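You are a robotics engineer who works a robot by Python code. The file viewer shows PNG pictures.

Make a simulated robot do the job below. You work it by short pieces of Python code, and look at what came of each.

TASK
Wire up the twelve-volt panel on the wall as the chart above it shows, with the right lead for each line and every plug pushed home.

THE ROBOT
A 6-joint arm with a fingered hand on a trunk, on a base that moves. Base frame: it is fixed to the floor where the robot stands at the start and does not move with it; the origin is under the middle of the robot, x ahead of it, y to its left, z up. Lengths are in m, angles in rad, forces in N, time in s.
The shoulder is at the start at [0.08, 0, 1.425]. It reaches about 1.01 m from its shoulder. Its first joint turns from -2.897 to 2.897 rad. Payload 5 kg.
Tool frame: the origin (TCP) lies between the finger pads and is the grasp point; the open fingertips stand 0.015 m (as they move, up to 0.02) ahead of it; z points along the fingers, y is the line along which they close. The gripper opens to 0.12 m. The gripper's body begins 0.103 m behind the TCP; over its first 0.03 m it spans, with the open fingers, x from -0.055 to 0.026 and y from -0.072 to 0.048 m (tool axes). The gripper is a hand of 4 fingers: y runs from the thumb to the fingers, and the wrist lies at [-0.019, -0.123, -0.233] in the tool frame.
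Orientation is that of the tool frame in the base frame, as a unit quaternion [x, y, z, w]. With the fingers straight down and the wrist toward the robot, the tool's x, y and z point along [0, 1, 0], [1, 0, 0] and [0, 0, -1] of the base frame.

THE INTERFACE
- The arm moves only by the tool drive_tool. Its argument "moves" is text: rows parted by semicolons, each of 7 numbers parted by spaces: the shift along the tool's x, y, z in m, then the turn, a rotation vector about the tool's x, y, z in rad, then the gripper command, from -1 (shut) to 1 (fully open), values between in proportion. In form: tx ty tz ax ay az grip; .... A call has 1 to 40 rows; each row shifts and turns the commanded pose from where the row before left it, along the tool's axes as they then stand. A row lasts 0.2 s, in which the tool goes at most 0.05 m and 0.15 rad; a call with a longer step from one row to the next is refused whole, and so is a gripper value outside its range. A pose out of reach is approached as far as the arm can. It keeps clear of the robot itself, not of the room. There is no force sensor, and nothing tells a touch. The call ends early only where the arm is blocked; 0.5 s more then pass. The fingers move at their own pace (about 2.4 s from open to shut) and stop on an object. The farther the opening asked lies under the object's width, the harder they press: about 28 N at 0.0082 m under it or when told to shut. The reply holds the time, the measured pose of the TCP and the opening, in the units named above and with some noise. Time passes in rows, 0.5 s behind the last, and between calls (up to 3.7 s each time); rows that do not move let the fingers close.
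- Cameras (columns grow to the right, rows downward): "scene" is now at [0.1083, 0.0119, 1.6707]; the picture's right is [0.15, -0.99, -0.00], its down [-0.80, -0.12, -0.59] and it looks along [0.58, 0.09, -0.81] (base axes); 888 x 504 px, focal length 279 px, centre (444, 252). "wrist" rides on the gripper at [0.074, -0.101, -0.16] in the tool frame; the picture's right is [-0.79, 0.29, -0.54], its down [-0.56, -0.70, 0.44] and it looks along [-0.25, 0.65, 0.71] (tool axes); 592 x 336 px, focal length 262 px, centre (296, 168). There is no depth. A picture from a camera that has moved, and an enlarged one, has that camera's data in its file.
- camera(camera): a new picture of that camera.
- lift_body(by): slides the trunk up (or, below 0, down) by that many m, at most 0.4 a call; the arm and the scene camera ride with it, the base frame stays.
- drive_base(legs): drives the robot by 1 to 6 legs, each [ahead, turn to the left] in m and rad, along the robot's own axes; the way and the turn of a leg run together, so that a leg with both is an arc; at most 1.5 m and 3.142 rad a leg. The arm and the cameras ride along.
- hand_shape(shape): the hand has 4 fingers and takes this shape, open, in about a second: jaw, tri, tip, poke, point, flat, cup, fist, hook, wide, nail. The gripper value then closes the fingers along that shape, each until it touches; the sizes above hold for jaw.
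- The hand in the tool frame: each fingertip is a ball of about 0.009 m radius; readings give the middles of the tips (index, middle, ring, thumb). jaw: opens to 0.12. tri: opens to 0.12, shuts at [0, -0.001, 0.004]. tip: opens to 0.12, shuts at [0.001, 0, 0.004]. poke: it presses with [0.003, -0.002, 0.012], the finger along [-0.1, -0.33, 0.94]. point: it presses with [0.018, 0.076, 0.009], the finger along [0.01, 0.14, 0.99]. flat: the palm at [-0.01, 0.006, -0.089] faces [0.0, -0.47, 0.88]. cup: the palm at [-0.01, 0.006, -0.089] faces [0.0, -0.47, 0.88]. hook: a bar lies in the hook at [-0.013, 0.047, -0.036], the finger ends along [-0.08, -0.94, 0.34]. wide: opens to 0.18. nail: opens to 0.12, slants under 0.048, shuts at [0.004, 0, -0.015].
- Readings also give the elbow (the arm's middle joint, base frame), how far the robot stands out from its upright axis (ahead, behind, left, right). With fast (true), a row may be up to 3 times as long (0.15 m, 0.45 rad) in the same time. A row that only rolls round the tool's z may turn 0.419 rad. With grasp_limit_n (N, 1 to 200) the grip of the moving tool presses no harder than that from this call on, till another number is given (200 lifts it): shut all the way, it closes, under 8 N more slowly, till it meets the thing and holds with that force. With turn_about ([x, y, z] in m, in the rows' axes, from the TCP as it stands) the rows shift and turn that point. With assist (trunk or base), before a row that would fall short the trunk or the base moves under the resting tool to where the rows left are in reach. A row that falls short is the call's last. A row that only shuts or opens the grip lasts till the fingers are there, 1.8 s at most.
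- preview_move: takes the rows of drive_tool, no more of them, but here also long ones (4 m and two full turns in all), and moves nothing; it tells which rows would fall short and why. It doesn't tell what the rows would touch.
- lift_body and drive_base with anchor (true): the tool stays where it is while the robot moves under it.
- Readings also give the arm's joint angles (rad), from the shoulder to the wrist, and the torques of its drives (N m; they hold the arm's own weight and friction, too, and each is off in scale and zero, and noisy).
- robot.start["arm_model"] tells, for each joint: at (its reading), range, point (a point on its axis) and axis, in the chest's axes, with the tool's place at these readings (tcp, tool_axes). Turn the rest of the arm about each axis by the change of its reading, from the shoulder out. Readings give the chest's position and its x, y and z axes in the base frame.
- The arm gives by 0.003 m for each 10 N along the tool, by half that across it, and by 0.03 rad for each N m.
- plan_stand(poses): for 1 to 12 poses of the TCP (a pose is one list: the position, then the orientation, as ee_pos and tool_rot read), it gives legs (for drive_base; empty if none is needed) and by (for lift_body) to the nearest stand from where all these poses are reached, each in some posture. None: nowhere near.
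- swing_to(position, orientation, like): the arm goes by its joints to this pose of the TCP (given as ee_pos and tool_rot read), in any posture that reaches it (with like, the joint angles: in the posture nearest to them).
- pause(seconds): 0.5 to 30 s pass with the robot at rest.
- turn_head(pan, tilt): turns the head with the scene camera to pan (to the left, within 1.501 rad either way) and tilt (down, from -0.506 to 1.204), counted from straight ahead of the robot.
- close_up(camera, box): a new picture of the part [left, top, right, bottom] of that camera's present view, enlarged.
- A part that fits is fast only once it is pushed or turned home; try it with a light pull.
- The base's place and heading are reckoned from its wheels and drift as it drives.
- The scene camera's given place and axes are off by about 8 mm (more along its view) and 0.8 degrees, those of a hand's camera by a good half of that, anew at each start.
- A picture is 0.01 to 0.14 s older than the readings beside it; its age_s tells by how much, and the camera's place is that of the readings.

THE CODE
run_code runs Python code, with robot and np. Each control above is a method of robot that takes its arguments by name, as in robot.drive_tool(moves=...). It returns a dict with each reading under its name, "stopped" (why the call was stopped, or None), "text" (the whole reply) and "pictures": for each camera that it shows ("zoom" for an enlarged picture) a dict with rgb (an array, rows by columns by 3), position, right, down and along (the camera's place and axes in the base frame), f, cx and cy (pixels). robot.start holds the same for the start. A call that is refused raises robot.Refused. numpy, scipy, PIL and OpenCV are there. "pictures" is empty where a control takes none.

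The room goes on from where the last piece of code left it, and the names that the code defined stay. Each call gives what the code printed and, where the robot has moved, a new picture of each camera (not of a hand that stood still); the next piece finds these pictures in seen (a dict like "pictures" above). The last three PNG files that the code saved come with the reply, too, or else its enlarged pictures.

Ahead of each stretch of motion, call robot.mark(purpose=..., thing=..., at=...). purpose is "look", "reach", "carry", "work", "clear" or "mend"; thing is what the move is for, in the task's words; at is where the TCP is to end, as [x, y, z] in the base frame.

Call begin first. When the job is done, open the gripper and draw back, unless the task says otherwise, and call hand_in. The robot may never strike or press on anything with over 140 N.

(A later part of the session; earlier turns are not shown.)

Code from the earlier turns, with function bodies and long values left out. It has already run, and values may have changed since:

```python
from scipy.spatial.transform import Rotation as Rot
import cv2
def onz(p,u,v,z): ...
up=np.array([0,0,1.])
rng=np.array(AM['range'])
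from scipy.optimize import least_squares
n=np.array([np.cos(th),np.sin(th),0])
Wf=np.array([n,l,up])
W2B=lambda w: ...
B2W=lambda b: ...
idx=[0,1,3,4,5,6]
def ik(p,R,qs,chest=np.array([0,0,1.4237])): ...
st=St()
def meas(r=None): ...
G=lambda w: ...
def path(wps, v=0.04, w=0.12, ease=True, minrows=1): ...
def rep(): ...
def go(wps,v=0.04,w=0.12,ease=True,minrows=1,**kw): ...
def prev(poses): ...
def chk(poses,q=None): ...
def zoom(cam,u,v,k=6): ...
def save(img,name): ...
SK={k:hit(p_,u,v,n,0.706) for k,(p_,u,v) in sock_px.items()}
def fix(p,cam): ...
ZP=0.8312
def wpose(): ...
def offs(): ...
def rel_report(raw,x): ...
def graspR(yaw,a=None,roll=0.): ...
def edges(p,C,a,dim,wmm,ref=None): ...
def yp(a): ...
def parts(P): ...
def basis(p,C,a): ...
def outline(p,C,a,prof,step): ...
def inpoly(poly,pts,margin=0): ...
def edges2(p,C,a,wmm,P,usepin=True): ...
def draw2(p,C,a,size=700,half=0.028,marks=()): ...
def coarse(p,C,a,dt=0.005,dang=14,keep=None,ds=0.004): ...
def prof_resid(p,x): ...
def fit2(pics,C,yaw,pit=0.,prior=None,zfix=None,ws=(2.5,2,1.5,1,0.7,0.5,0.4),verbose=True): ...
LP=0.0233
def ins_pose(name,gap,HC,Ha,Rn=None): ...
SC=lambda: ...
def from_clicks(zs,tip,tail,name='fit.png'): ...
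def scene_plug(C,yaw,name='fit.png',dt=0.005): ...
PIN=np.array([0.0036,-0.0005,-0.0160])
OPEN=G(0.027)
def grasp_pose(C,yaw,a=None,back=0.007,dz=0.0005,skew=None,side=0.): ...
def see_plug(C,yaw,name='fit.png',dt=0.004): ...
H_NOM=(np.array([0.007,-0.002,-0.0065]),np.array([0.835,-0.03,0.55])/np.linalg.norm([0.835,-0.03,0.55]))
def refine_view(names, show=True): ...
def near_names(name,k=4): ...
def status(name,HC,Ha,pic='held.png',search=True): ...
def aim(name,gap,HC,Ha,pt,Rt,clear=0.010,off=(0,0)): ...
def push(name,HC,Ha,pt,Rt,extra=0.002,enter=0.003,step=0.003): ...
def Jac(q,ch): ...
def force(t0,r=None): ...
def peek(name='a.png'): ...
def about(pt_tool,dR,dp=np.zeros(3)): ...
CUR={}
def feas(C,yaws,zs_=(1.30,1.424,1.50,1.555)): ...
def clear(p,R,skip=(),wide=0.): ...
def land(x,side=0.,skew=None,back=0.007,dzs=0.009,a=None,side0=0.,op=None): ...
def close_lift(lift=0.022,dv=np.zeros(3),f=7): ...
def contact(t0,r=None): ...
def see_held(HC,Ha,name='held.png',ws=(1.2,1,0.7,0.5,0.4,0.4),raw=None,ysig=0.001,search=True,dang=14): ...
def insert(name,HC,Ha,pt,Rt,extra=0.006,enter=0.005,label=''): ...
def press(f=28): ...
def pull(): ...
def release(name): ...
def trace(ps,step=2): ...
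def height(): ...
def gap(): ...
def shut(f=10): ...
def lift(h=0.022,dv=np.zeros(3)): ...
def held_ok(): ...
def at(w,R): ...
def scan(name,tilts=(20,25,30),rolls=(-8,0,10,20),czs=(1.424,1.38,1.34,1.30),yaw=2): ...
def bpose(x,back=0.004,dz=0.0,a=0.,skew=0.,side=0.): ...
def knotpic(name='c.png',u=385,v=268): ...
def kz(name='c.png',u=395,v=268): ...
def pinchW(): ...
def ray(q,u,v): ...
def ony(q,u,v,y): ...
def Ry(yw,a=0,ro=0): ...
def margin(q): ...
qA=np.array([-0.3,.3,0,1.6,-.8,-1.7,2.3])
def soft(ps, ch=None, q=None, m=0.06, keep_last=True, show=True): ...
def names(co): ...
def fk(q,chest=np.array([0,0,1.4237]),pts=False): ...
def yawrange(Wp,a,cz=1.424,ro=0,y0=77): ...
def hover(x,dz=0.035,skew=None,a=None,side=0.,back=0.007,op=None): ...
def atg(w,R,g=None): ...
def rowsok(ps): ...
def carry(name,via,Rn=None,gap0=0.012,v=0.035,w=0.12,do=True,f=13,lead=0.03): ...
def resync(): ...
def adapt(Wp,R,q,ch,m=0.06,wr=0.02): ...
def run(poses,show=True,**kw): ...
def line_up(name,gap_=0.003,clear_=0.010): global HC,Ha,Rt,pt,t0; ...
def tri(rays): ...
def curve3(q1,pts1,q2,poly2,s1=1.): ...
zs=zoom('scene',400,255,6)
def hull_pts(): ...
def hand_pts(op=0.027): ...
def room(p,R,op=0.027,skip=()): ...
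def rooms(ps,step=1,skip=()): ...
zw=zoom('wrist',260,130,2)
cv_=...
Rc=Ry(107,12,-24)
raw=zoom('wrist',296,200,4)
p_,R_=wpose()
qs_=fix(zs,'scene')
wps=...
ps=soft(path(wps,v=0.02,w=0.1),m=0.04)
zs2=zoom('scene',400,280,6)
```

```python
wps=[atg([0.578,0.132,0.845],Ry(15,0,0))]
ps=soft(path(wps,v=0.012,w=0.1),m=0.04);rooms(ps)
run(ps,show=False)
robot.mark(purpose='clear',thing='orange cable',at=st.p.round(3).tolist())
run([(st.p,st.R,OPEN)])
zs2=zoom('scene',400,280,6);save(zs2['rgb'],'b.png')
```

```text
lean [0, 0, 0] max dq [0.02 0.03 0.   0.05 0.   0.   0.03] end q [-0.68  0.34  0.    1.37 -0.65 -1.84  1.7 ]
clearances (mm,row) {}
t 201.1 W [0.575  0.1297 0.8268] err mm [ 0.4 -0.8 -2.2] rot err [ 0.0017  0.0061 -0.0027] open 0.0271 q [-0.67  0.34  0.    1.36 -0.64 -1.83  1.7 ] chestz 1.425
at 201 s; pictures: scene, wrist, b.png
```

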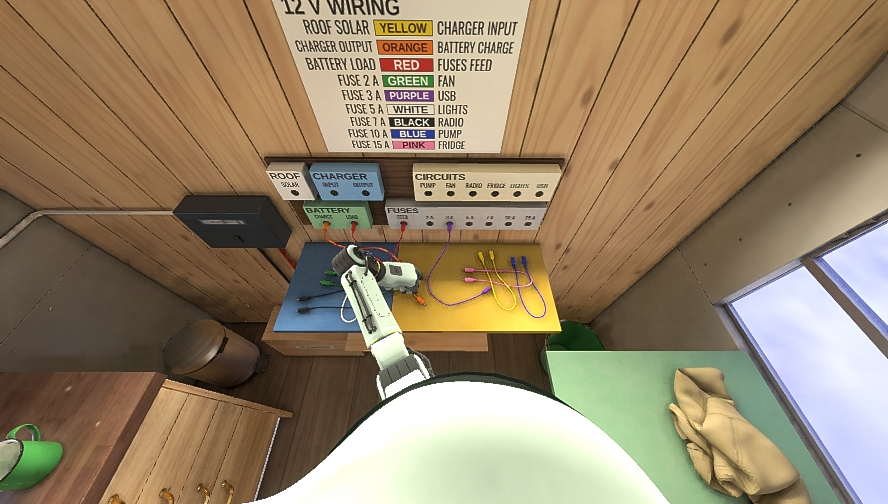

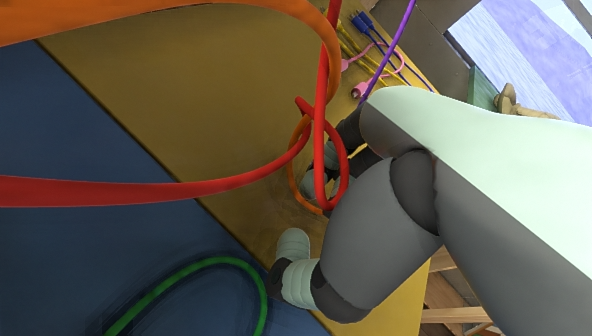

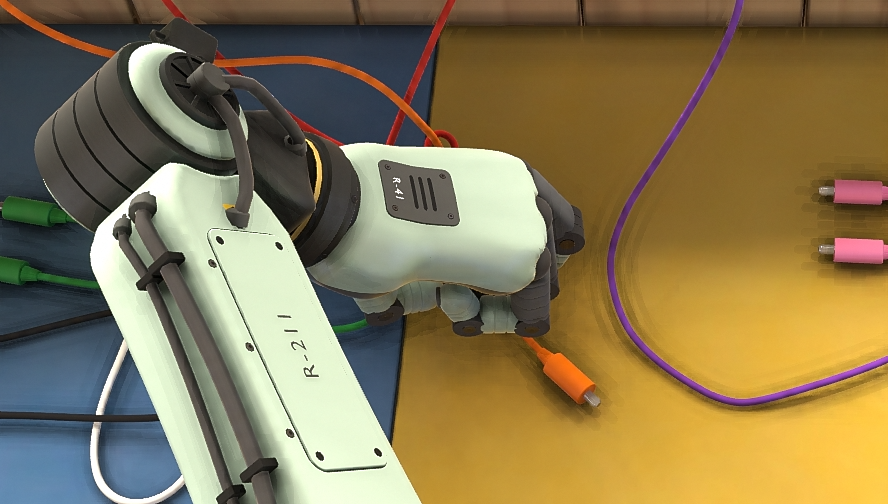

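```python
xo=from_clicks(zs2,(597,404),(541,352),'fit.png');CUR['orange1']=xo
A12=np.radians(12)
h=hover(xo,0.03,skew=np.radians(-3),a=A12,back=0.006);yw1=np.degrees(xo[3])%360-3
wps=[atg([0.552,0.125,0.865],Ry(15,0)),atg([0.52,0.105,0.885],Ry(50,0)),atg([0.51,0.085,0.888],Ry(140,2)),atg(B2W(h[0]+h[1]@PIN)+[-0.005,0,0.012],Ry(yw1-15,9)),h]
ps=soft(path(wps,v=0.025,w=0.135),m=0.04);rooms(ps);print(prev(ps))
for tl in (12,20,26,33):
    for ro in (0,10):
        p_,R_=ins_pose('OUTPUT',-0.009,np.array([0.007,-0.003,-0.009]),np.array([np.cos(np.radians(tl)),0,np.sin(np.radians(tl))]),Ry(0,tl,ro));q_,e=ik(p_,R_,qA);print(tl,ro,round(e,4),q_.round(2),room(p_,R_,0.008))
```

```text
W [0.5258 0.0737 0.8281] yaw -133.9 pit 0.0 n [(61, 14)] med 0.11 sd [0.2 0.3 0. ] [0.9 0.1] dr 0.01
lean [0, 0, 0, 0, 0, 0, 0, 0, 0, 0, 0, 0, 0, 0, 0, 0, 0, 0, 0, 0, 0, 0, 0, 0, 0, 0, 0, 3, 8, 12, 16, 19, 20] max dq [0.05 0.06 0.   0.1  0.11 0.07 0.17] end q [-0.18  0.33  0.    1.46  0.52 -1.97 -1.93]
clearances (mm,row) {'fuses': (11, 32), 'circuits': (15, 32)}
would fall short: row 33 (row 33: joint 5 at its end (1 is at the shoulder); short by 0.004 m and 0.279 rad; the last pose is in reach with the trunk moved by 0.05 m; with assist the robot looks for a place from which the rows are in reach)
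fingertips at the last pose, as now bent (base frame): [[0.493, 0.171, 0.854], [0.529, 0.172, 0.892], [0.547, 0.188, 0.897], [0.531, 0.143, 0.856]]
12 0 0.0378 [-0.71  0.94  0.    1.02 -0.77 -2.01  1.86] {'charger': 8, 'wall': 16}
12 10 0.0433 [-0.67  0.89  0.    1.17 -0.6  -2.01  1.87] {'charger': 9, 'wall': 16}
20 0 0.0191 [-0.74  0.82  0.    1.26 -0.84 -2.01  1.86] {'charger': 10}
20 10 0.0245 [-0.69  0.79  0.    1.37 -0.67 -2.01  1.91] {'charger': 10}
26 0 0.0018 [-0.76  0.77  0.    1.35 -0.88 -2.01  1.9 ] {'charger': 11}
26 10 0.0076 [-0.71  0.74  0.    1.45 -0.71 -2.01  1.94] {'charger': 11}
33 0 0.0 [-0.78  0.71  0.    1.42 -0.92 -1.94  1.96] {'charger': 11}
33 10 0.0 [-0.74  0.69  0.    1.52 -0.76 -1.96  2.01] {'charger': 11}
at 201 s; pictures: scene, wrist, fit.png
```

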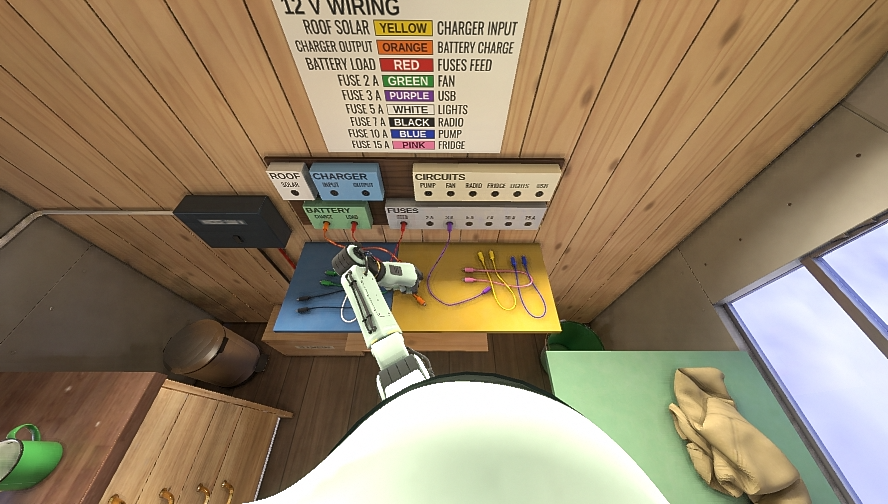

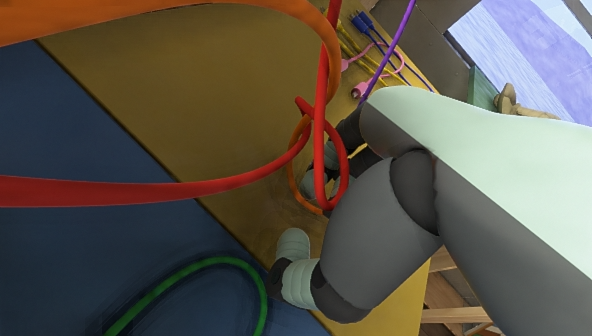

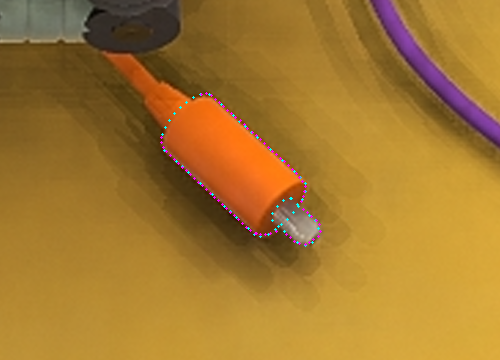

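```python
qB=np.array([-0.18,0.33,0,1.46,0.52,-1.9,-1.93])
for cz in (1.47,1.50,1.53):
    c_=np.array([0,0,cz]);print('trunk',cz)
    for sk in (-3,-12,-20):
        o=[]
        for tl in (10,18,25,32):
            p_,R_=grasp_pose(xo[:3],xo[3],a=np.radians(tl),skew=np.radians(sk),back=0.006);q_,e=ik(p_,R_,qB,c_);o.append((tl,round(e*1000),round(float(margin(q_)),2),room(p_,R_)))
        print('  skew',sk,o)
    o=[]
    for tl in (12,18,24,30):
        p_,R_=ins_pose('OUTPUT',-0.009,np.array([0.007,-0.003,-0.009]),np.array([np.cos(np.radians(tl)),0,np.sin(np.radians(tl))]),Ry(0,tl,0));q_,e=ik(p_,R_,qA,c_);o.append((tl,round(e*1000),round(float(margin(q_)),2)))
    print('  OUTPUT',o)
```

```text
trunk 1.47
  skew -3 [(10, 0, 0.14, {'fuses': 17, '3A': 21}), (18, 0, 0.23, {'fuses': -4, '3A': 24}), (25, 14, 0.17, {'fuses': -22, 'board': 16, 'FEED': 13}), (32, 32, 0.17, {'fuses': -38, 'board': 0, 'wall': 13, 'FEED': -6})]
  skew -12 [(10, 0, 0.16, {'3A': 16}), (18, 0, 0.21, {'fuses': 2, '3A': 7}), (25, 10, 0.17, {'fuses': -17, 'board': 21, '3A': 9, 'FEED': 25}), (32, 29, 0.17, {'fuses': -36, 'board': 2, 'wall': 15, '3A': 16, 'FEED': 21})]
  skew -20 [(10, 0, 0.18, {'3A': 17}), (18, 0, 0.2, {'fuses': 11, '3A': -1}), (25, 5, 0.17, {'fuses': -11, '3A': -10}), (32, 24, 0.17, {'fuses': -30, 'board': 8, 'wall': 21, '3A': -8})]
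  OUTPUT [(12, 16, 0.0), (18, 3, 0.0), (24, 0, 0.04), (30, 0, 0.1)]
trunk 1.5
  skew -3 [(10, 0, 0.28, {'fuses': 17, '3A': 21}), (18, 11, 0.17, {'fuses': -4, '3A': 24}), (25, 28, 0.17, {'fuses': -22, 'board': 16, 'FEED': 13}), (32, 46, 0.17, {'fuses': -38, 'board': 0, 'wall': 13, 'FEED': -6})]
  skew -12 [(10, 0, 0.28, {'3A': 16}), (18, 6, 0.17, {'fuses': 2, '3A': 7}), (25, 24, 0.17, {'fuses': -17, 'board': 21, '3A': 9, 'FEED': 25}), (32, 42, 0.17, {'fuses': -36, 'board': 2, 'wall': 15, '3A': 16, 'FEED': 21})]
  skew -20 [(10, 0, 0.29, {'3A': 17}), (18, 1, 0.17, {'fuses': 11, '3A': -1}), (25, 19, 0.17, {'fuses': -11, '3A': -10}), (32, 38, 0.17, {'fuses': -30, 'board': 8, 'wall': 21, '3A': -8})]
  OUTPUT [(12, 1, 0.0), (18, 0, 0.04), (24, 0, 0.09), (30, 0, 0.14)]
trunk 1.53
  skew -3 [(10, 7, 0.17, {'fuses': 17, '3A': 21}), (18, 25, 0.17, {'fuses': -4, '3A': 24}), (25, 42, 0.17, {'fuses': -22, 'board': 16, 'FEED': 13}), (32, 60, 0.17, {'fuses': -38, 'board': 0, 'wall': 13, 'FEED': -6})]
  skew -12 [(10, 1, 0.17, {'3A': 16}), (18, 21, 0.17, {'fuses': 2, '3A': 7}), (25, 38, 0.17, {'fuses': -17, 'board': 21, '3A': 9, 'FEED': 25}), (32, 57, 0.17, {'fuses': -36, 'board': 2, 'wall': 15, '3A': 16, 'FEED': 21})]
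  skew -20 [(10, 0, 0.44, {'3A': 17}), (18, 15, 0.17, {'fuses': 11, '3A': -1}), (25, 33, 0.17, {'fuses': -11, '3A': -10}), (32, 52, 0.17, {'fuses': -30, 'board': 8, 'wall': 21, '3A': -8})]
  OUTPUT [(12, 0, 0.05), (18, 0, 0.09), (24, 0, 0.14), (30, 0, 0.19)]
at 201 s; pictures: none, as the robot has not moved
```

```python
def trunk(by,anchor=False):
    z0=st.r['chest position'][2];r=robot.lift_body(by=by,anchor=anchor) if anchor else robot.lift_body(by=by);st.r=r
    if r['stopped']: print(r['text'])
    if not anchor: st.p=st.p+up*by
    rep()
A10=np.radians(10)
robot.mark(purpose='reach',thing='orange plug for OUTPUT',at=grasp_pose(xo[:3],xo[3],skew=np.radians(-8),a=A10)[0].round(3).tolist())
go([atg([0.55,0.122,0.853],Ry(20,0)),atg([0.522,0.10,0.856],Ry(40,0))],v=0.02,w=0.12)
trunk(0.05)
h=hover(xo,0.028,skew=np.radians(-8),a=A10,back=0.006);yw1=np.degrees(xo[3])%360-8
wps=[atg([0.51,0.085,0.895],Ry(130,2)),atg(B2W(h[0]+h[1]@PIN)+[-0.005,0,0.014],Ry(yw1-15,8)),h]
ps=soft(path(wps,v=0.025,w=0.135),m=0.04);rooms(ps)
run(ps)
xo,raw=see_plug(xo[:3],xo[3],'fit.png',dt=0.008);rel_report(raw,xo);height()
```

```text
t 202.8 W [0.5193 0.0952 0.8388] err mm [-0.3 -2.1 -1.2] rot err [-0.0016  0.0058 -0.0005] open 0.0271 q [-0.65  0.05  0.    1.79 -0.63 -1.67  1.25] chestz 1.425
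time: 204.1
ee_pos: [0.4989, 0.1743, 0.8519]
tool_rot: [0.912, 0.411, -0.002, -0.001]
opening: 0.0271
shape: nail
fingertips: [[0.0038, 0.0232, -0.0137], [-0.0108, -0.0042, -0.0561], [-0.0327, -0.0079, -0.0666], [0.0027, -0.0242, -0.016]]
joint angles: [-0.653, 0.049, 0.0, 1.789, -0.634, -1.674, 1.255]
joint torques: [-2.38, 14.82, -0.75, 11.73, -1.43, 0.29, -0.29]
elbow: [0.1246, 0.0372, 1.0362]
trunk travel left (down, up): [-0.717, 0.123]
robot x, y, heading: [0.0028, 0.0027, -0.002]
stands out: [0.563, 0.296, 0.338, 0.338]
chest position: [0.001, -0.001, 1.4383]
chest axes: [[1.0, 0.0, 0.0], [0.0, 1.0, 0.0], [0.0, 0.0, 1.0]]
head pan, tilt: [0.154, 0.944]
stopped: the arm was blocked (the scanner: something stands in the trunk's way); the commanded pose is now the measured one
t 204.1 W [0.5195 0.0969 0.8519] err mm [ -0.   -0.4 -38.1] rot err [ 0.0008  0.0044 -0.0031] open 0.0271 q [-0.65  0.05  0.    1.79 -0.63 -1.67  1.25] chestz 1.4383
lean [0, 0, 0, 0, 0, 0, 0, 0, 0, 0, 0, 0, 0, 0, 0, 0, 0, 0, 0, 0, 0, 0, 1, 5, 9, 11, 12] max dq [0.05 0.05 0.   0.08 0.11 0.07 0.17] end q [-0.18  0.38  0.    1.31  0.53 -1.97 -1.92]
clearances (mm,row) {'fuses': (22, 26), 'circuits': (25, 26)}
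Traceback (most recent call last):
  File "code135", line 13, in <module>
    run(ps)
    ~~~^^^^
  File "code119", line 15, in run
    r=robot.drive_tool(moves=mv,**kw);st.r=r
Refused: row 27 steps farther than a row can; nothing moved
at 204 s; pictures: scene, wrist
```

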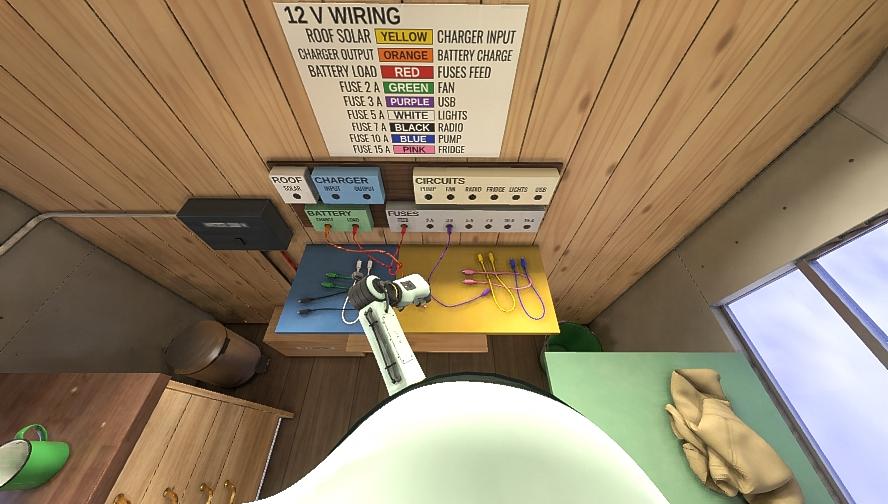

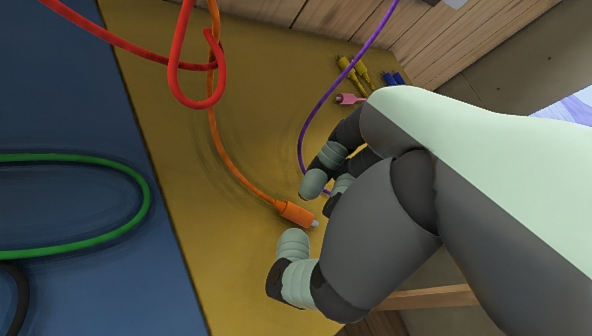

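```python
pm,Rm=meas();st.p,st.R=pm,Rm
xo,raw=see_plug(xo[:3],xo[3],'fit.png',dt=0.008);CUR['orange1']=xo
c_=np.array(st.r['chest position'])
for sk in (-8,-14,-20,-26):
    o=[]
    for tl in (0,6,12,18):
        for dz in (0.0,0.025):
            p_,R_=grasp_pose(xo[:3],xo[3],a=np.radians(tl),skew=np.radians(sk),back=0.006,dz=dz);q_,e=ik(p_,R_,qB,c_);o.append((tl,dz,round(e*1000),round(float(margin(q_)),2)))
    print('  skew',sk,o)
```

```text
W [0.5263 0.0751 0.8281] yaw -133.5 pit -0.0 n [(93, 19)] med 0.21 sd [0.1 0.1 0. ] [0.3 0.1] dr -0.14
  skew -8 [(0, 0.0, 0, 0.07), (0, 0.025, 0, 0.0), (6, 0.0, 0, 0.05), (6, 0.025, 7, 0.0), (12, 0.0, 0, 0.04), (12, 0.025, 9, 0.0), (18, 0.0, 0, 0.06), (18, 0.025, 7, 0.0)]
  skew -14 [(0, 0.0, 0, 0.1), (0, 0.025, 0, 0.03), (6, 0.0, 0, 0.07), (6, 0.025, 0, 0.01), (12, 0.0, 0, 0.06), (12, 0.025, 4, 0.0), (18, 0.0, 0, 0.07), (18, 0.025, 4, 0.0)]
  skew -20 [(0, 0.0, 0, 0.13), (0, 0.025, 0, 0.07), (6, 0.0, 0, 0.1), (6, 0.025, 0, 0.04), (12, 0.0, 0, 0.08), (12, 0.025, 0, 0.01), (18, 0.0, 0, 0.08), (18, 0.025, 0, 0.0)]
  skew -26 [(0, 0.0, 0, 0.17), (0, 0.025, 0, 0.11), (6, 0.0, 0, 0.14), (6, 0.025, 0, 0.07), (12, 0.0, 0, 0.11), (12, 0.025, 0, 0.04), (18, 0.0, 0, 0.1), (18, 0.025, 0, 0.03)]
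at 204 s; pictures: fit.png
```

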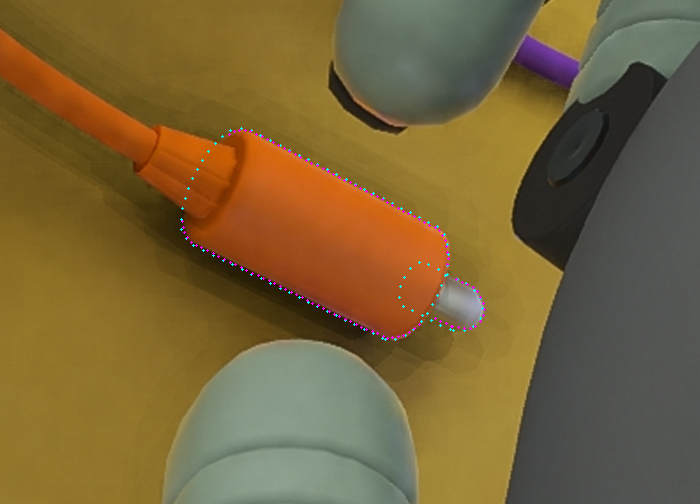

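```python
h=hover(xo,0.022,skew=np.radians(-21),a=np.radians(7),back=0.005)
wps=[atg([0.516,0.08,0.868],Ry(75,0)),atg([0.514,0.072,0.868],Ry(140,1)),atg([0.522,0.074,0.861],Ry(185,4)),h]
ps=soft(path(wps,v=0.025,w=0.135),m=0.02);rooms(ps);assert rowsok(ps)
run(ps)
xo,raw=see_plug(xo[:3],xo[3],'fit.png',dt=0.008);rel_report(raw,xo);height()
```

```text
lean [0, 0, 0, 0, 0, 0, 0, 0, 0, 0, 0, 0, 0, 0, 0, 0, 0, 0, 0, 0, 0, 0, 0, 0, 0] max dq [0.05 0.05 0.   0.09 0.11 0.08 0.18] end q [-0.16  0.43  0.    1.19  0.58 -1.96 -1.84]
clearances (mm,row) {}
t 209.6 W [0.5299 0.0792 0.834 ] err mm [-1.1 -0.7  0.3] rot err [ 0.0022 -0.0024 -0.0002] open 0.0271 q [-0.15  0.43  0.    1.19  0.58 -1.96 -1.84] chestz 1.4382
W [0.5253 0.0722 0.8281] yaw -133.9 pit 0.0 n [(74, 24)] med 0.16 sd [0.1 0.1 0. ] [0.3 0.1] dr -0.01
tip 0 fwd/left/up mm [-14.3 -25.2  20.6]
tip 3 fwd/left/up mm [ 1.3 19.6 22.6]
pinch height over plug axis 22.8 [-1.84, 21.72, -1.47, 11.34, 0.88, -0.86, -0.28]
at 210 s; pictures: scene, wrist, fit.png
```

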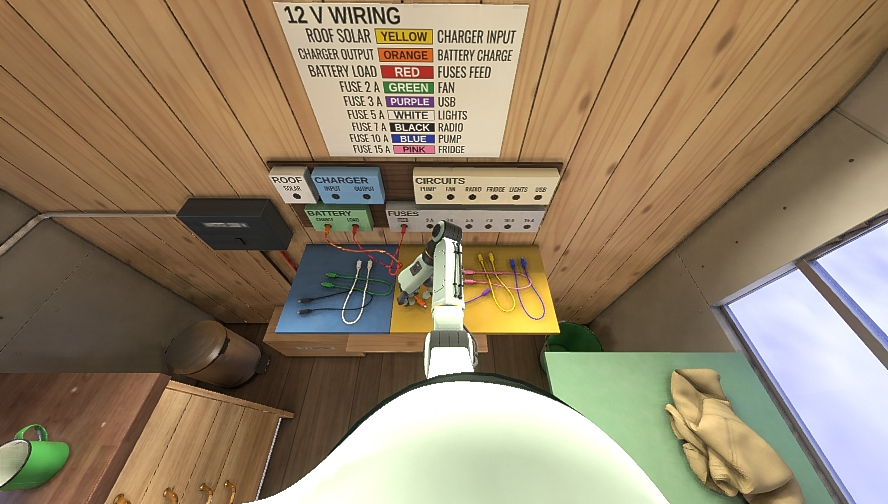

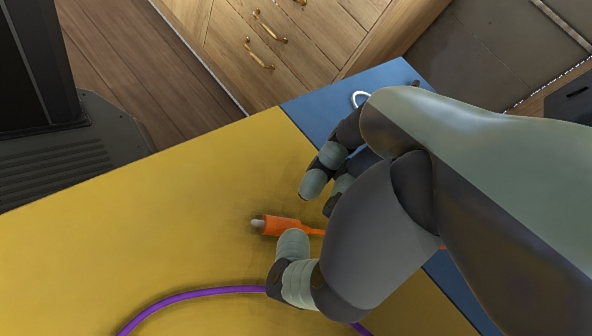

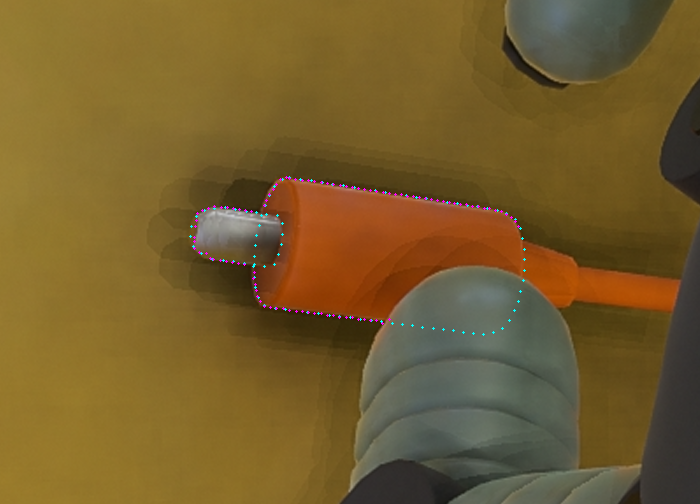

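```python
land(xo,a=A10,skew=np.radians(-12),back=0.004)
if height()<6.5 and shut(8):
    HC,Ha=see_held(np.array([0.007,-0.003,-0.009]),np.array([np.cos(A10),0,np.sin(A10)]),'held.png')
```

```text
t 210.8 W [0.5298 0.0759 0.8126] err mm [ 1.3 -0.1  0.4] rot err [ 0.0041 -0.0013  0.0019] open 0.0272 q [-0.18  0.51  0.    0.99  0.49 -1.96 -2.  ] chestz 1.4382
pinch height over plug axis 1.5 [-1.61, 21.58, -2.12, 9.15, 0.75, -0.82, -0.27]
pinch height over plug axis 1.5 [-1.61, 21.58, -2.12, 9.15, 0.75, -0.82, -0.27]
shut 0.7 s, tips apart 34.1
tips apart 27.4
W [0.5248 0.0694 0.828 ] yaw -137.2 pit -2.0 n [(47, 21)] med 0.13 sd [0.2 0.4 0.7] [1.3 2.1] dr -0.05
HC [  6.2  -4.1 -13.3] tilt 11.9 skew -8.7 pin [28.7 -7.6 -8.6] ym -3.4 s -3.6 cam clear -46
at 213 s; pictures: scene, wrist, held.png
```

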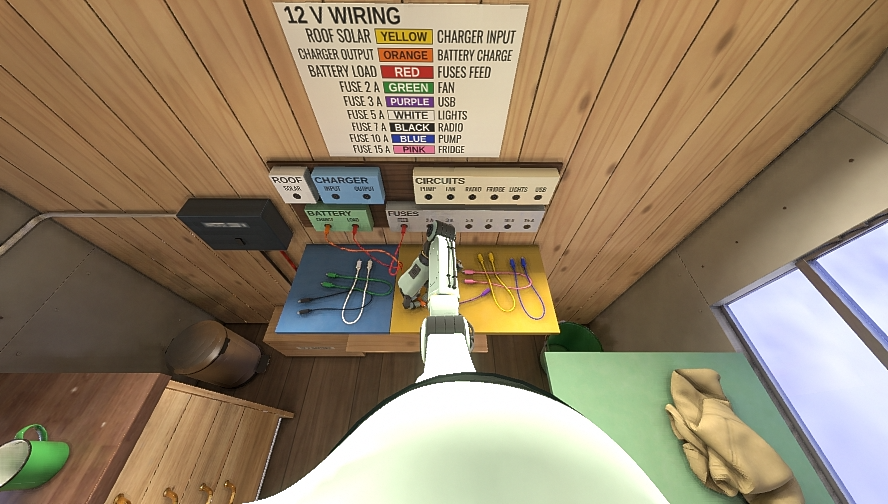

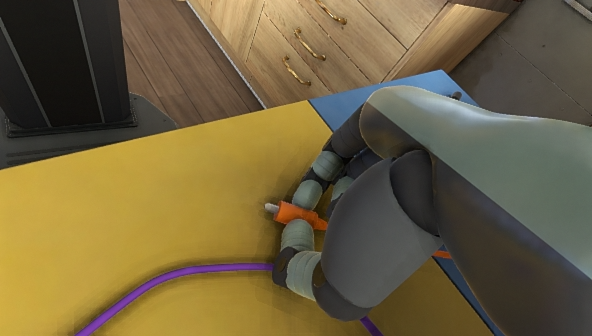

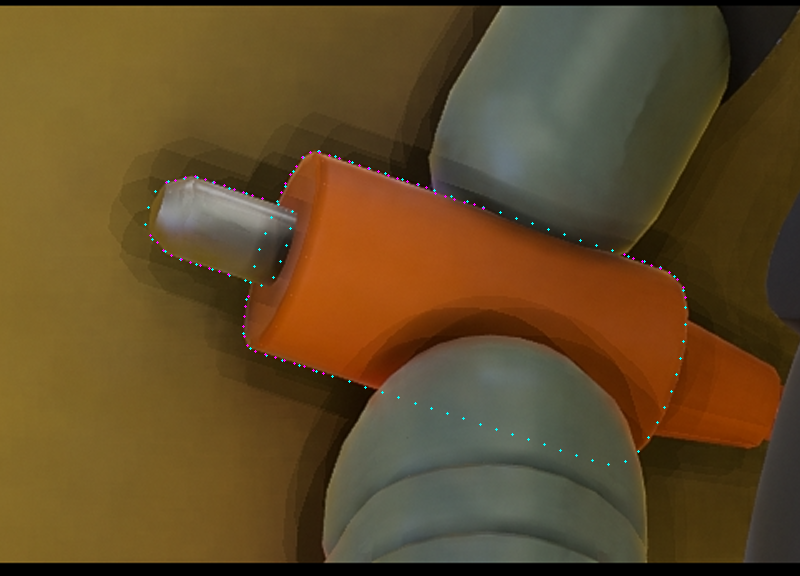

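```python
PV=np.array([0.0036,-0.0035,-0.0132])
def atp(w,R,g=-1): return (W2B(np.array(w,float))-R@PV,R,g)
w0=B2W(st.p+st.R@PV);print(w0-[0,0,ZP])
wps=[atp([0.528,0.085,ZP-0.0005],Ry(185,15)),atp([0.532,0.098,ZP-0.001],Ry(158,26)),atp([0.536,0.105,ZP-0.001],Ry(140,35))]
ps=path(wps,v=0.02,w=0.1);print(chk(ps)[:,-1].max());rooms(ps)
robot.mark(purpose='carry',thing='orange plug to OUTPUT',at=ins_pose('OUTPUT',0.01,*H_NOM)[0].round(3).tolist())
t0=st.r['joint torques']
run(ps,grasp_limit_n=6);print(st.r['fingertips']);height()
HC,Ha=see_held(np.array([0.007,-0.003,-0.011]),np.array([np.cos(0.45),-0.05,np.sin(0.45)]),'held.png',dang=20)
```

```text
[ 0.5294  0.0724 -0.0008]
3.830087879660602e-11
clearances (mm,row) {'3A': (15, 1)}
t 216.2 W [0.5378 0.11   0.8171] err mm [ 3.1 -0.6  2.9] rot err [ 0.0008 -0.0089  0.0016] open 0.0063 q [-0.02  0.31  0.    1.18  0.86 -1.58 -0.84] chestz 1.4383
[[0.0047, 0.0107, -0.0136], [-0.0106, -0.0026, -0.0684], [-0.0334, -0.0054, -0.0774], [0.0019, -0.0169, -0.0152]]
pinch height over plug axis 3.4 [-0.87, 15.94, -1.64, 9.73, -0.13, 0.11, -0.24]
W [0.5336 0.1067 0.8295] yaw 144.4 pit 6.4 n [(47, 26)] med 0.26 sd [0.1 0.5 0.7] [0.9 1.4] dr 0.02
HC [  5.7  -3.8 -12.2] tilt 28.2 skew -4.2 pin [26.1 -5.5 -1.2] ym -3.5 s -3.8 cam clear 6
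at 216 s; pictures: scene, wrist, held.png
```

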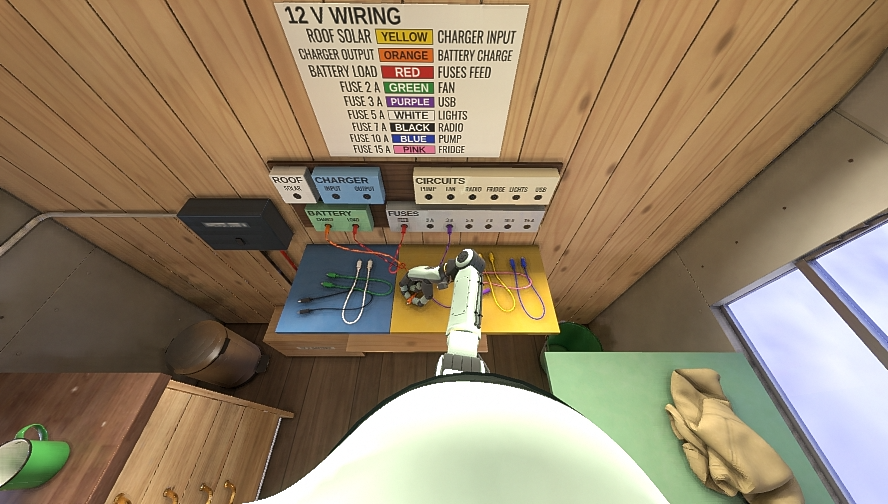

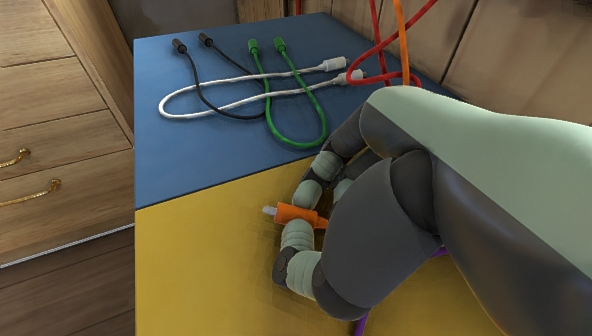

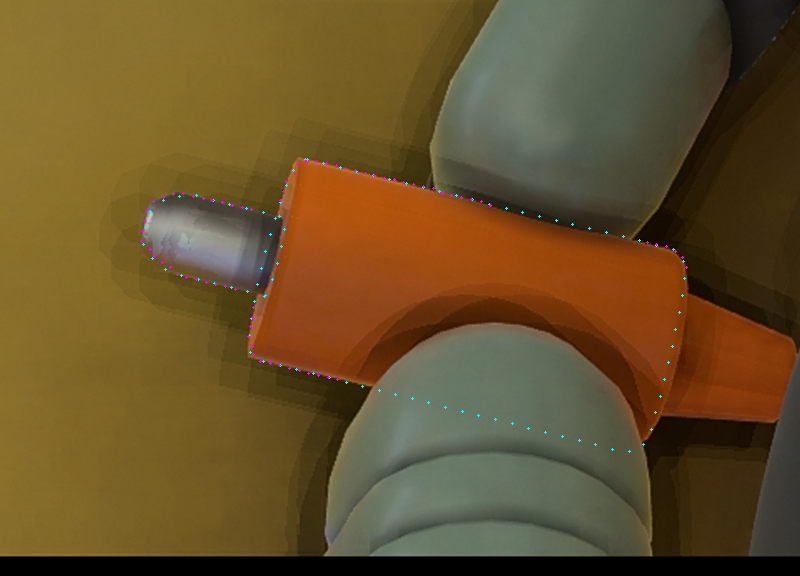

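```python
c_=np.array(st.r['chest position'])
for tl in (18,23,28):
    o=[]
    for ro in (0,-10,-20):
        p_,R_=ins_pose('OUTPUT',-0.015,HC,np.array([np.cos(np.radians(tl)),Ha[1],np.sin(np.radians(tl))]),Ry(0,tl,ro));q_,e=ik(p_,R_,qA,c_);o.append((ro,round(e*1000),round(float(margin(q_)),2),room(p_,R_,0.008)))
    print(tl,o)
ps=carry('OUTPUT',[atg([0.535,0.115,0.86],Ry(130,35)),atg([0.54,0.16,0.94],Ry(85,35)),atg([0.575,0.205,1.05],Ry(35,35,-5))],Rn=Ry(0,28,-10),gap0=0.016,do=False,v=0.03,w=0.11);rooms(ps);print(prev(ps))
```

```text
18 [(0, 18, 0.0, {'charger': 1, 'wall': 18}), (-10, 11, 0.0, {'charger': 1, 'wall': 18}), (-20, 4, 0.0, {'charger': 1, 'board': 16, 'wall': 18})]
23 [(0, 6, 0.0, {'charger': 1}), (-10, 0, 0.0, {'charger': 1}), (-20, 0, 0.02, {'charger': 1})]
28 [(0, 0, 0.03, {'charger': 1}), (-10, 0, 0.05, {'charger': 1}), (-20, 0, 0.06, {'charger': 1})]
lean [0, 0, 0, 0, 0, 0, 0, 0, 0, 0, 0, 0, 0, 0, 0, 0, 0, 0, 0, 0, 0, 0, 0, 1, 4, 7, 5, 4] max dq [0.08 0.08 0.   0.12 0.16 0.1  0.18] end q [-0.84  0.7   0.    1.32 -1.08 -1.97  1.94]
clearances (mm,row) {}
every row is in reach
fingertips at the last pose, as now bent (base frame): [[0.643, 0.31, 1.12], [0.601, 0.327, 1.158], [0.577, 0.327, 1.155], [0.637, 0.337, 1.116]]
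at 216 s; pictures: scene, wrist
```

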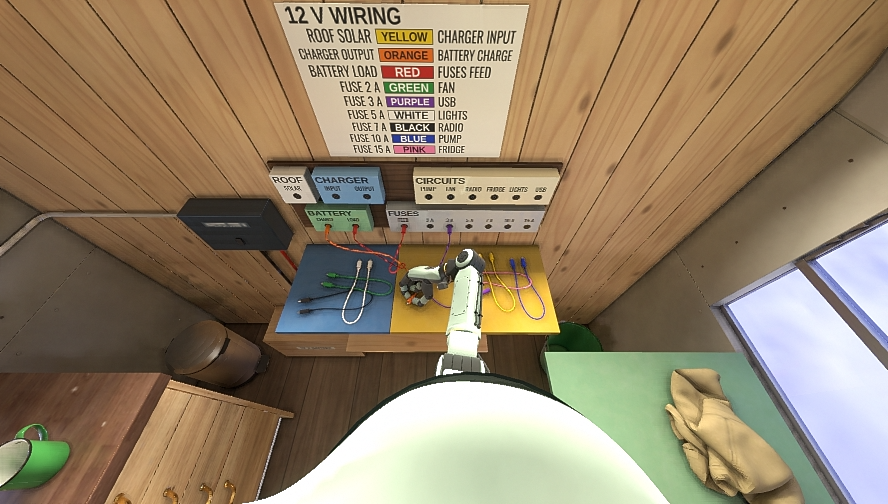

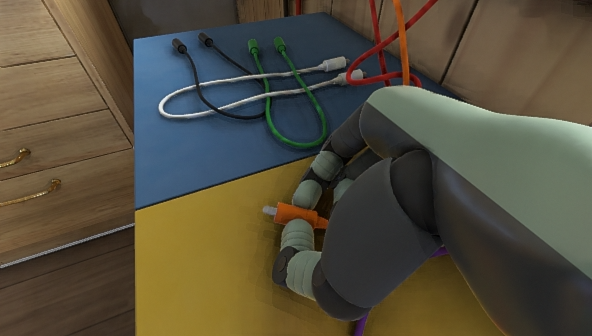

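```python
def ins_margin(name,tl,ro,c_,gaps=(0.02,-0.015)):
    m=9
    for g_ in gaps:
        p_,R_=ins_pose(name,g_,np.array([0.007,-0.003,-0.009]),np.array([np.cos(np.radians(tl)),0,np.sin(np.radians(tl))]),Ry(0,tl,ro));q_,e=ik(p_,R_,qA,c_);m=min(m,margin(q_) if e<1e-3 else -e*5)
    return round(float(m),2)
for back_ in (0,0.04,0.08):
    c_=np.array([0,0,1.438])-n*back_;print('back',back_)
    for nm in ('SOLAR','INPUT','OUTPUT','PUMP','FAN','FRIDGE','USB','2A','15A'):
        print('  ',nm,[(tl,[ins_margin(nm,tl,ro,c_) for ro in (-15,0,15)]) for tl in (22,30)])
```

```text
back 0
   SOLAR [(22, [-0.26, -0.1, 0.08]), (30, [-0.2, -0.05, 0.12])]
   INPUT [(22, [-0.04, -0.08, -0.09]), (30, [0.03, 0.01, 0.01])]
   OUTPUT [(22, [-0.07, -0.12, -0.15]), (30, [0.04, 0.0, -0.03])]
   PUMP [(22, [0.06, -0.03, -0.12]), (30, [0.16, 0.08, 0.01])]
   FAN [(22, [0.12, 0.02, -0.09]), (30, [0.23, 0.13, 0.03])]
   FRIDGE [(22, [0.27, 0.13, 0.01]), (30, [0.38, 0.24, 0.11])]
   USB [(22, [0.42, 0.26, 0.12]), (30, [0.54, 0.36, 0.22])]
   2A [(22, [0.23, 0.2, 0.18]), (30, [0.33, 0.31, 0.29])]
   15A [(22, [0.66, 0.54, 0.42]), (30, [0.8, 0.66, 0.53])]
back 0.04
   SOLAR [(22, [-0.36, -0.21, -0.06]), (30, [-0.29, -0.15, 0.17])]
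   INPUT [(22, [-0.07, 0.05, 0.03]), (30, [0.12, 0.1, 0.09])]
   OUTPUT [(22, [0.03, 0.0, -0.04]), (30, [0.1, 0.07, 0.05])]
   PUMP [(22, [0.12, 0.04, -0.04]), (30, [0.22, 0.14, 0.07])]
   FAN [(22, [0.17, 0.08, -0.01]), (30, [0.28, 0.18, 0.09])]
   FRIDGE [(22, [0.31, 0.18, 0.07]), (30, [0.42, 0.29, 0.17])]
   USB [(22, [0.46, 0.31, 0.18]), (30, [0.58, 0.41, 0.28])]
   2A [(22, [0.29, 0.26, 0.24]), (30, [0.38, 0.36, 0.35])]
   15A [(22, [0.69, 0.58, 0.47]), (30, [0.82, 0.7, 0.58])]
back 0.08
   SOLAR [(22, [-0.46, -0.32, -0.17]), (30, [-0.39, -0.26, -0.11])]
   INPUT [(22, [-0.18, -0.05, 0.14]), (30, [-0.11, 0.21, 0.19])]
   OUTPUT [(22, [0.12, 0.09, 0.07]), (30, [0.18, 0.15, 0.13])]
   PUMP [(22, [0.18, 0.11, 0.05]), (30, [0.27, 0.2, 0.14])]
   FAN [(22, [0.23, 0.14, 0.07]), (30, [0.33, 0.24, 0.16])]
   FRIDGE [(22, [0.36, 0.24, 0.14]), (30, [0.46, 0.34, 0.24])]
   USB [(22, [0.51, 0.37, 0.26]), (30, [0.62, 0.47, 0.34])]
   2A [(22, [0.35, 0.33, 0.31]), (30, [0.44, 0.42, 0.41])]
   15A [(22, [0.73, 0.63, 0.54]), (30, [0.85, 0.74, 0.64])]
at 216 s; pictures: none, as the robot has not moved
```

```python
go([atp([0.537,0.108,ZP-0.002],Ry(134,36))],v=0.003,w=0.05,ease=False,minrows=3,grasp_limit_n=3);print(st.r['fingertips']);height()
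HC,Ha=see_held(HC,Ha,'held.png',dang=12)
```

```text
t 217.2 W [0.5387 0.1139 0.8176] err mm [2.6 0.  4.3] rot err [-0.0011 -0.0181  0.0022] open 0.0063 q [-0.01  0.26  0.    1.24  0.87 -1.52 -0.76] chestz 1.4383
[[0.0055, 0.011, -0.0135], [-0.0108, -0.004, -0.0654], [-0.0332, -0.0064, -0.0751], [0.0019, -0.0169, -0.0152]]
pinch height over plug axis 4.6 [-1.31, 15.03, -1.56, 8.59, -0.44, 0.11, -0.18]
W [0.5336 0.1101 0.8305] yaw 140.6 pit 6.1 n [(46, 26)] med 0.26 sd [0.1 0.5 0.7] [0.9 1.3] dr 0.01
HC [  5.6  -4.  -12. ] tilt 29.1 skew -6.3 pin [25.8 -6.5 -0.8] ym -3.3 s -4.0 cam clear 5
at 217 s; pictures: scene, wrist, held.png
```

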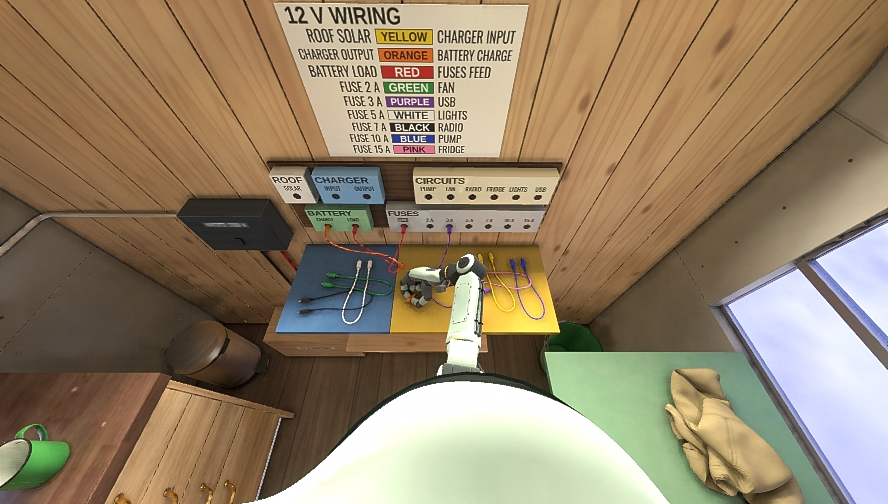

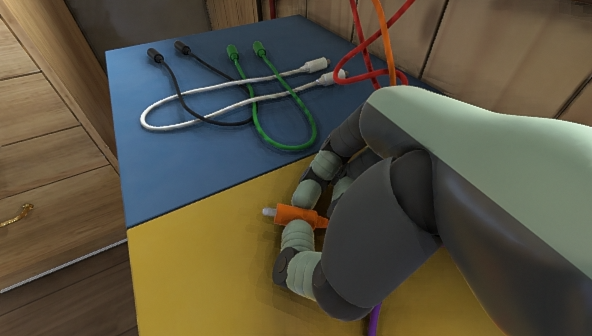

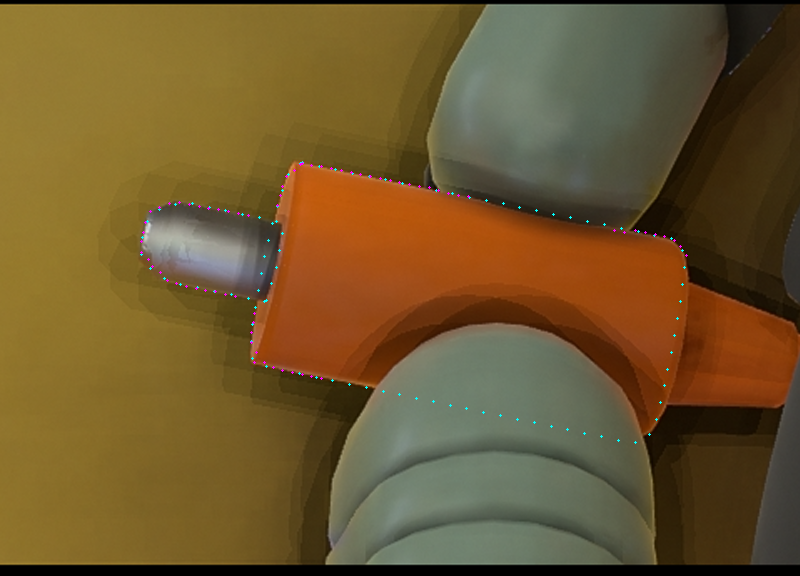

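```python
ps=carry('OUTPUT',[atg([0.536,0.116,0.85],Ry(130,35)),atg([0.54,0.16,0.94],Ry(85,35)),atg([0.58,0.205,1.05],Ry(35,36,-6))],Rn=Ry(0,30,-15),gap0=0.016,do=True,v=0.03,w=0.11,f=16,lead=0.025)
HC,Ha,pt,Rt=status('OUTPUT',HC,Ha)
```

```text
lean [0, 0, 0, 0, 0, 0, 0, 0, 0, 0, 0, 0, 0, 0, 0, 0, 0, 0, 0, 0, 0, 0, 0, 0, 3, 6, 5, 4] max dq [0.08 0.08 0.   0.12 0.15 0.09 0.18] end q [-0.85  0.72  0.    1.24 -1.16 -1.97  1.98]
t 227.1 W [0.6862 0.2154 1.104 ] err mm [ 0.8 -1.  -0.1] rot err [-0.0007 -0.0103  0.0097] open 0.0049 q [-0.85  0.75  0.    1.19 -1.14 -2.01  2.  ] chestz 1.4372
[0.0061, 0.0101, -0.0149] [0.0017, -0.0159, -0.0162]
sockets [('OUTPUT', np.float64(0.0))] shift [-0.3 -0.3  0.2] vs cmd [ 0.5 -1.6  0. ]
W [0.6857 0.2219 1.1146] yaw 4.6 pit 8.4 n [(40, 26)] med 0.82 sd [0.2 0.7 0.7] [2.4 2.1] dr -0.12
HC [  5.3  -3.6 -11. ] tilt 20.4 skew -8.0 pin [26.9 -6.9 -2.9] ym -3.3 s -3.7 cam clear -22
PIN vs OUTPUT fwd/left/up mm [-15.8  -0.4   2.4] yaw 4.6 pitch 8.4
at 228 s; pictures: scene, wrist, held.png
```

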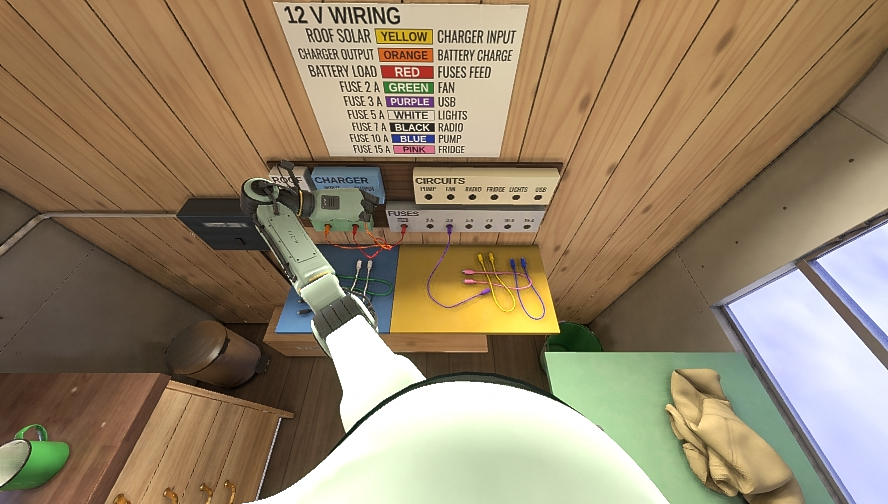

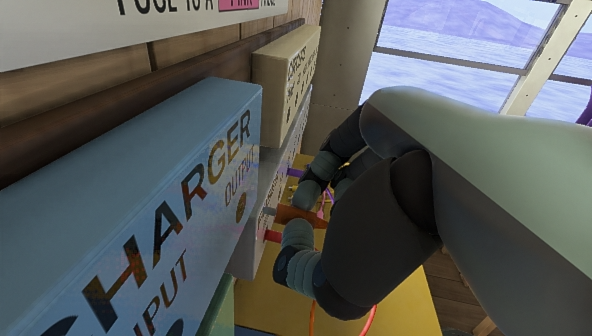

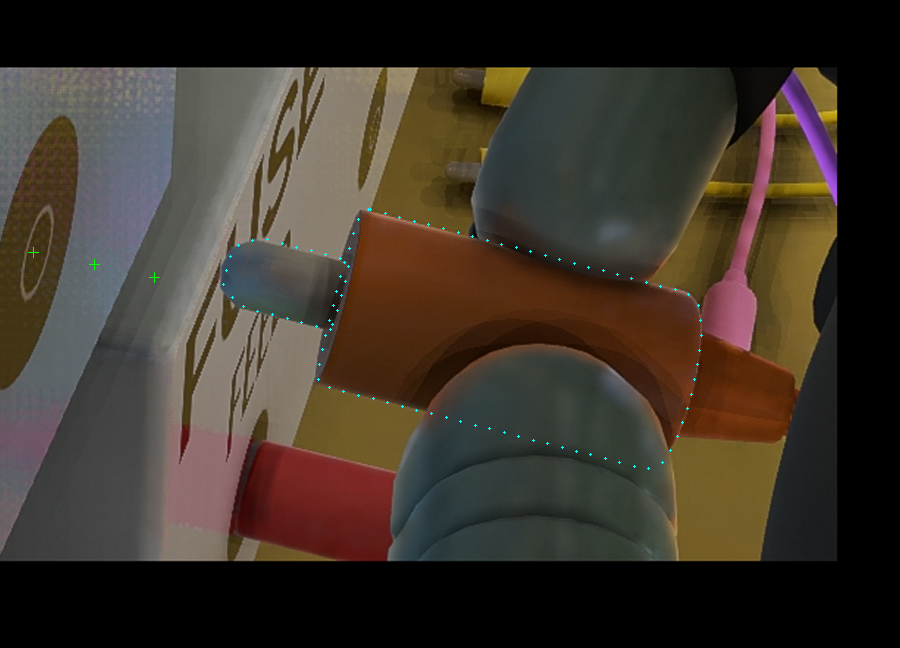

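```python
HC,Ha,pt,Rt=status('OUTPUT',HC,Ha,search=False)
qn=np.array(st.r['joint angles']);c_=np.array(st.r['chest position']);pf,Rf=fk(qn,c_);print('model offset',B2W(pf-pt).round(4),np.degrees(Rot.from_matrix(Rf@Rt.T).magnitude()))
def best_align(name,gap_,c_,m=0.015,wroll=0.05):
    dR=Rf.T@Rt;dp=Rf.T@(pt-pf);tip=HC+Ha*LP
    def pose(x):
        q_=np.zeros(7);q_[idx]=x;p_,R_=fk(q_,c_);return p_+R_@dp,R_@dR
    def f(x):
        p_,R_=pose(x);return np.r_[(p_+R_@tip-SK[name]+n*gap_)*100,np.cross(R_@Ha,n),wroll*Rot.from_matrix(R_@Rt.T).as_rotvec()]
    lo=rng[idx,0]+m;hi=rng[idx,1]-m;s=least_squares(f,np.clip(qn[idx],lo+1e-4,hi-1e-4),bounds=(lo,hi));p_,R_=pose(s.x)
    return p_,R_,np.degrees(yp(R_@Ha)).round(1),np.degrees(Wf@Rot.from_matrix(R_@Rt.T).as_rotvec()).round(1),s.x.round(2)
for c2 in (c_,c_-n*0.03,c_+up*0.03):
    for wr in (0.3,0.1): print(best_align('OUTPUT',0.003,c2,wroll=wr)[2:])
```

```text
sockets [('OUTPUT', np.float64(0.0))] shift [-0.3 -0.3  0.2] vs cmd [ 0.5 -1.6  0. ]
W [0.6857 0.2218 1.1146] yaw 5.4 pit 8.3 n [(38, 25)] med 0.42 sd [0.2 0.8 0.8] [2.6 2.2] dr -0.11
HC [  5.3  -3.5 -11. ] tilt 20.3 skew -8.7 pin [26.9 -7.  -3. ] ym -3.3 s -3.7 cam clear -23
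PIN vs OUTPUT fwd/left/up mm [-15.8  -0.2   2.4] yaw 5.4 pitch 8.3
model offset [-0.0008  0.0009 -0.0009] 0.05613718209622208
(array([6.4, 3.5]), array([-8.8,  3.9,  0.1]), array([-0.85,  0.83,  0.98, -1.23, -1.99,  1.97]))
(array([6.3, 1.6]), array([-19.8,   4.7,  -0.8]), array([-0.87,  0.88,  0.76, -1.35, -1.99,  2.01]))
(array([0.8, 1. ]), array([-3.2,  7.2, -4.7]), array([-0.8 ,  1.01,  0.68, -1.06, -1.99,  2.13]))
(array([0.1, 0.1]), array([-4.6,  8. , -5.6]), array([-0.8 ,  1.05,  0.59, -1.06, -1.99,  2.16]))
(array([4.1, 2.8]), array([-5.6,  5.1, -1.7]), array([-0.84,  0.84,  0.9 , -1.14, -1.99,  2.07]))
(array([-0.2,  0. ]), array([-15.4,   7.5,  -6.6]), array([-0.85,  1.08,  0.31, -1.15, -1.99,  2.32]))
at 228 s; pictures: held.png
```

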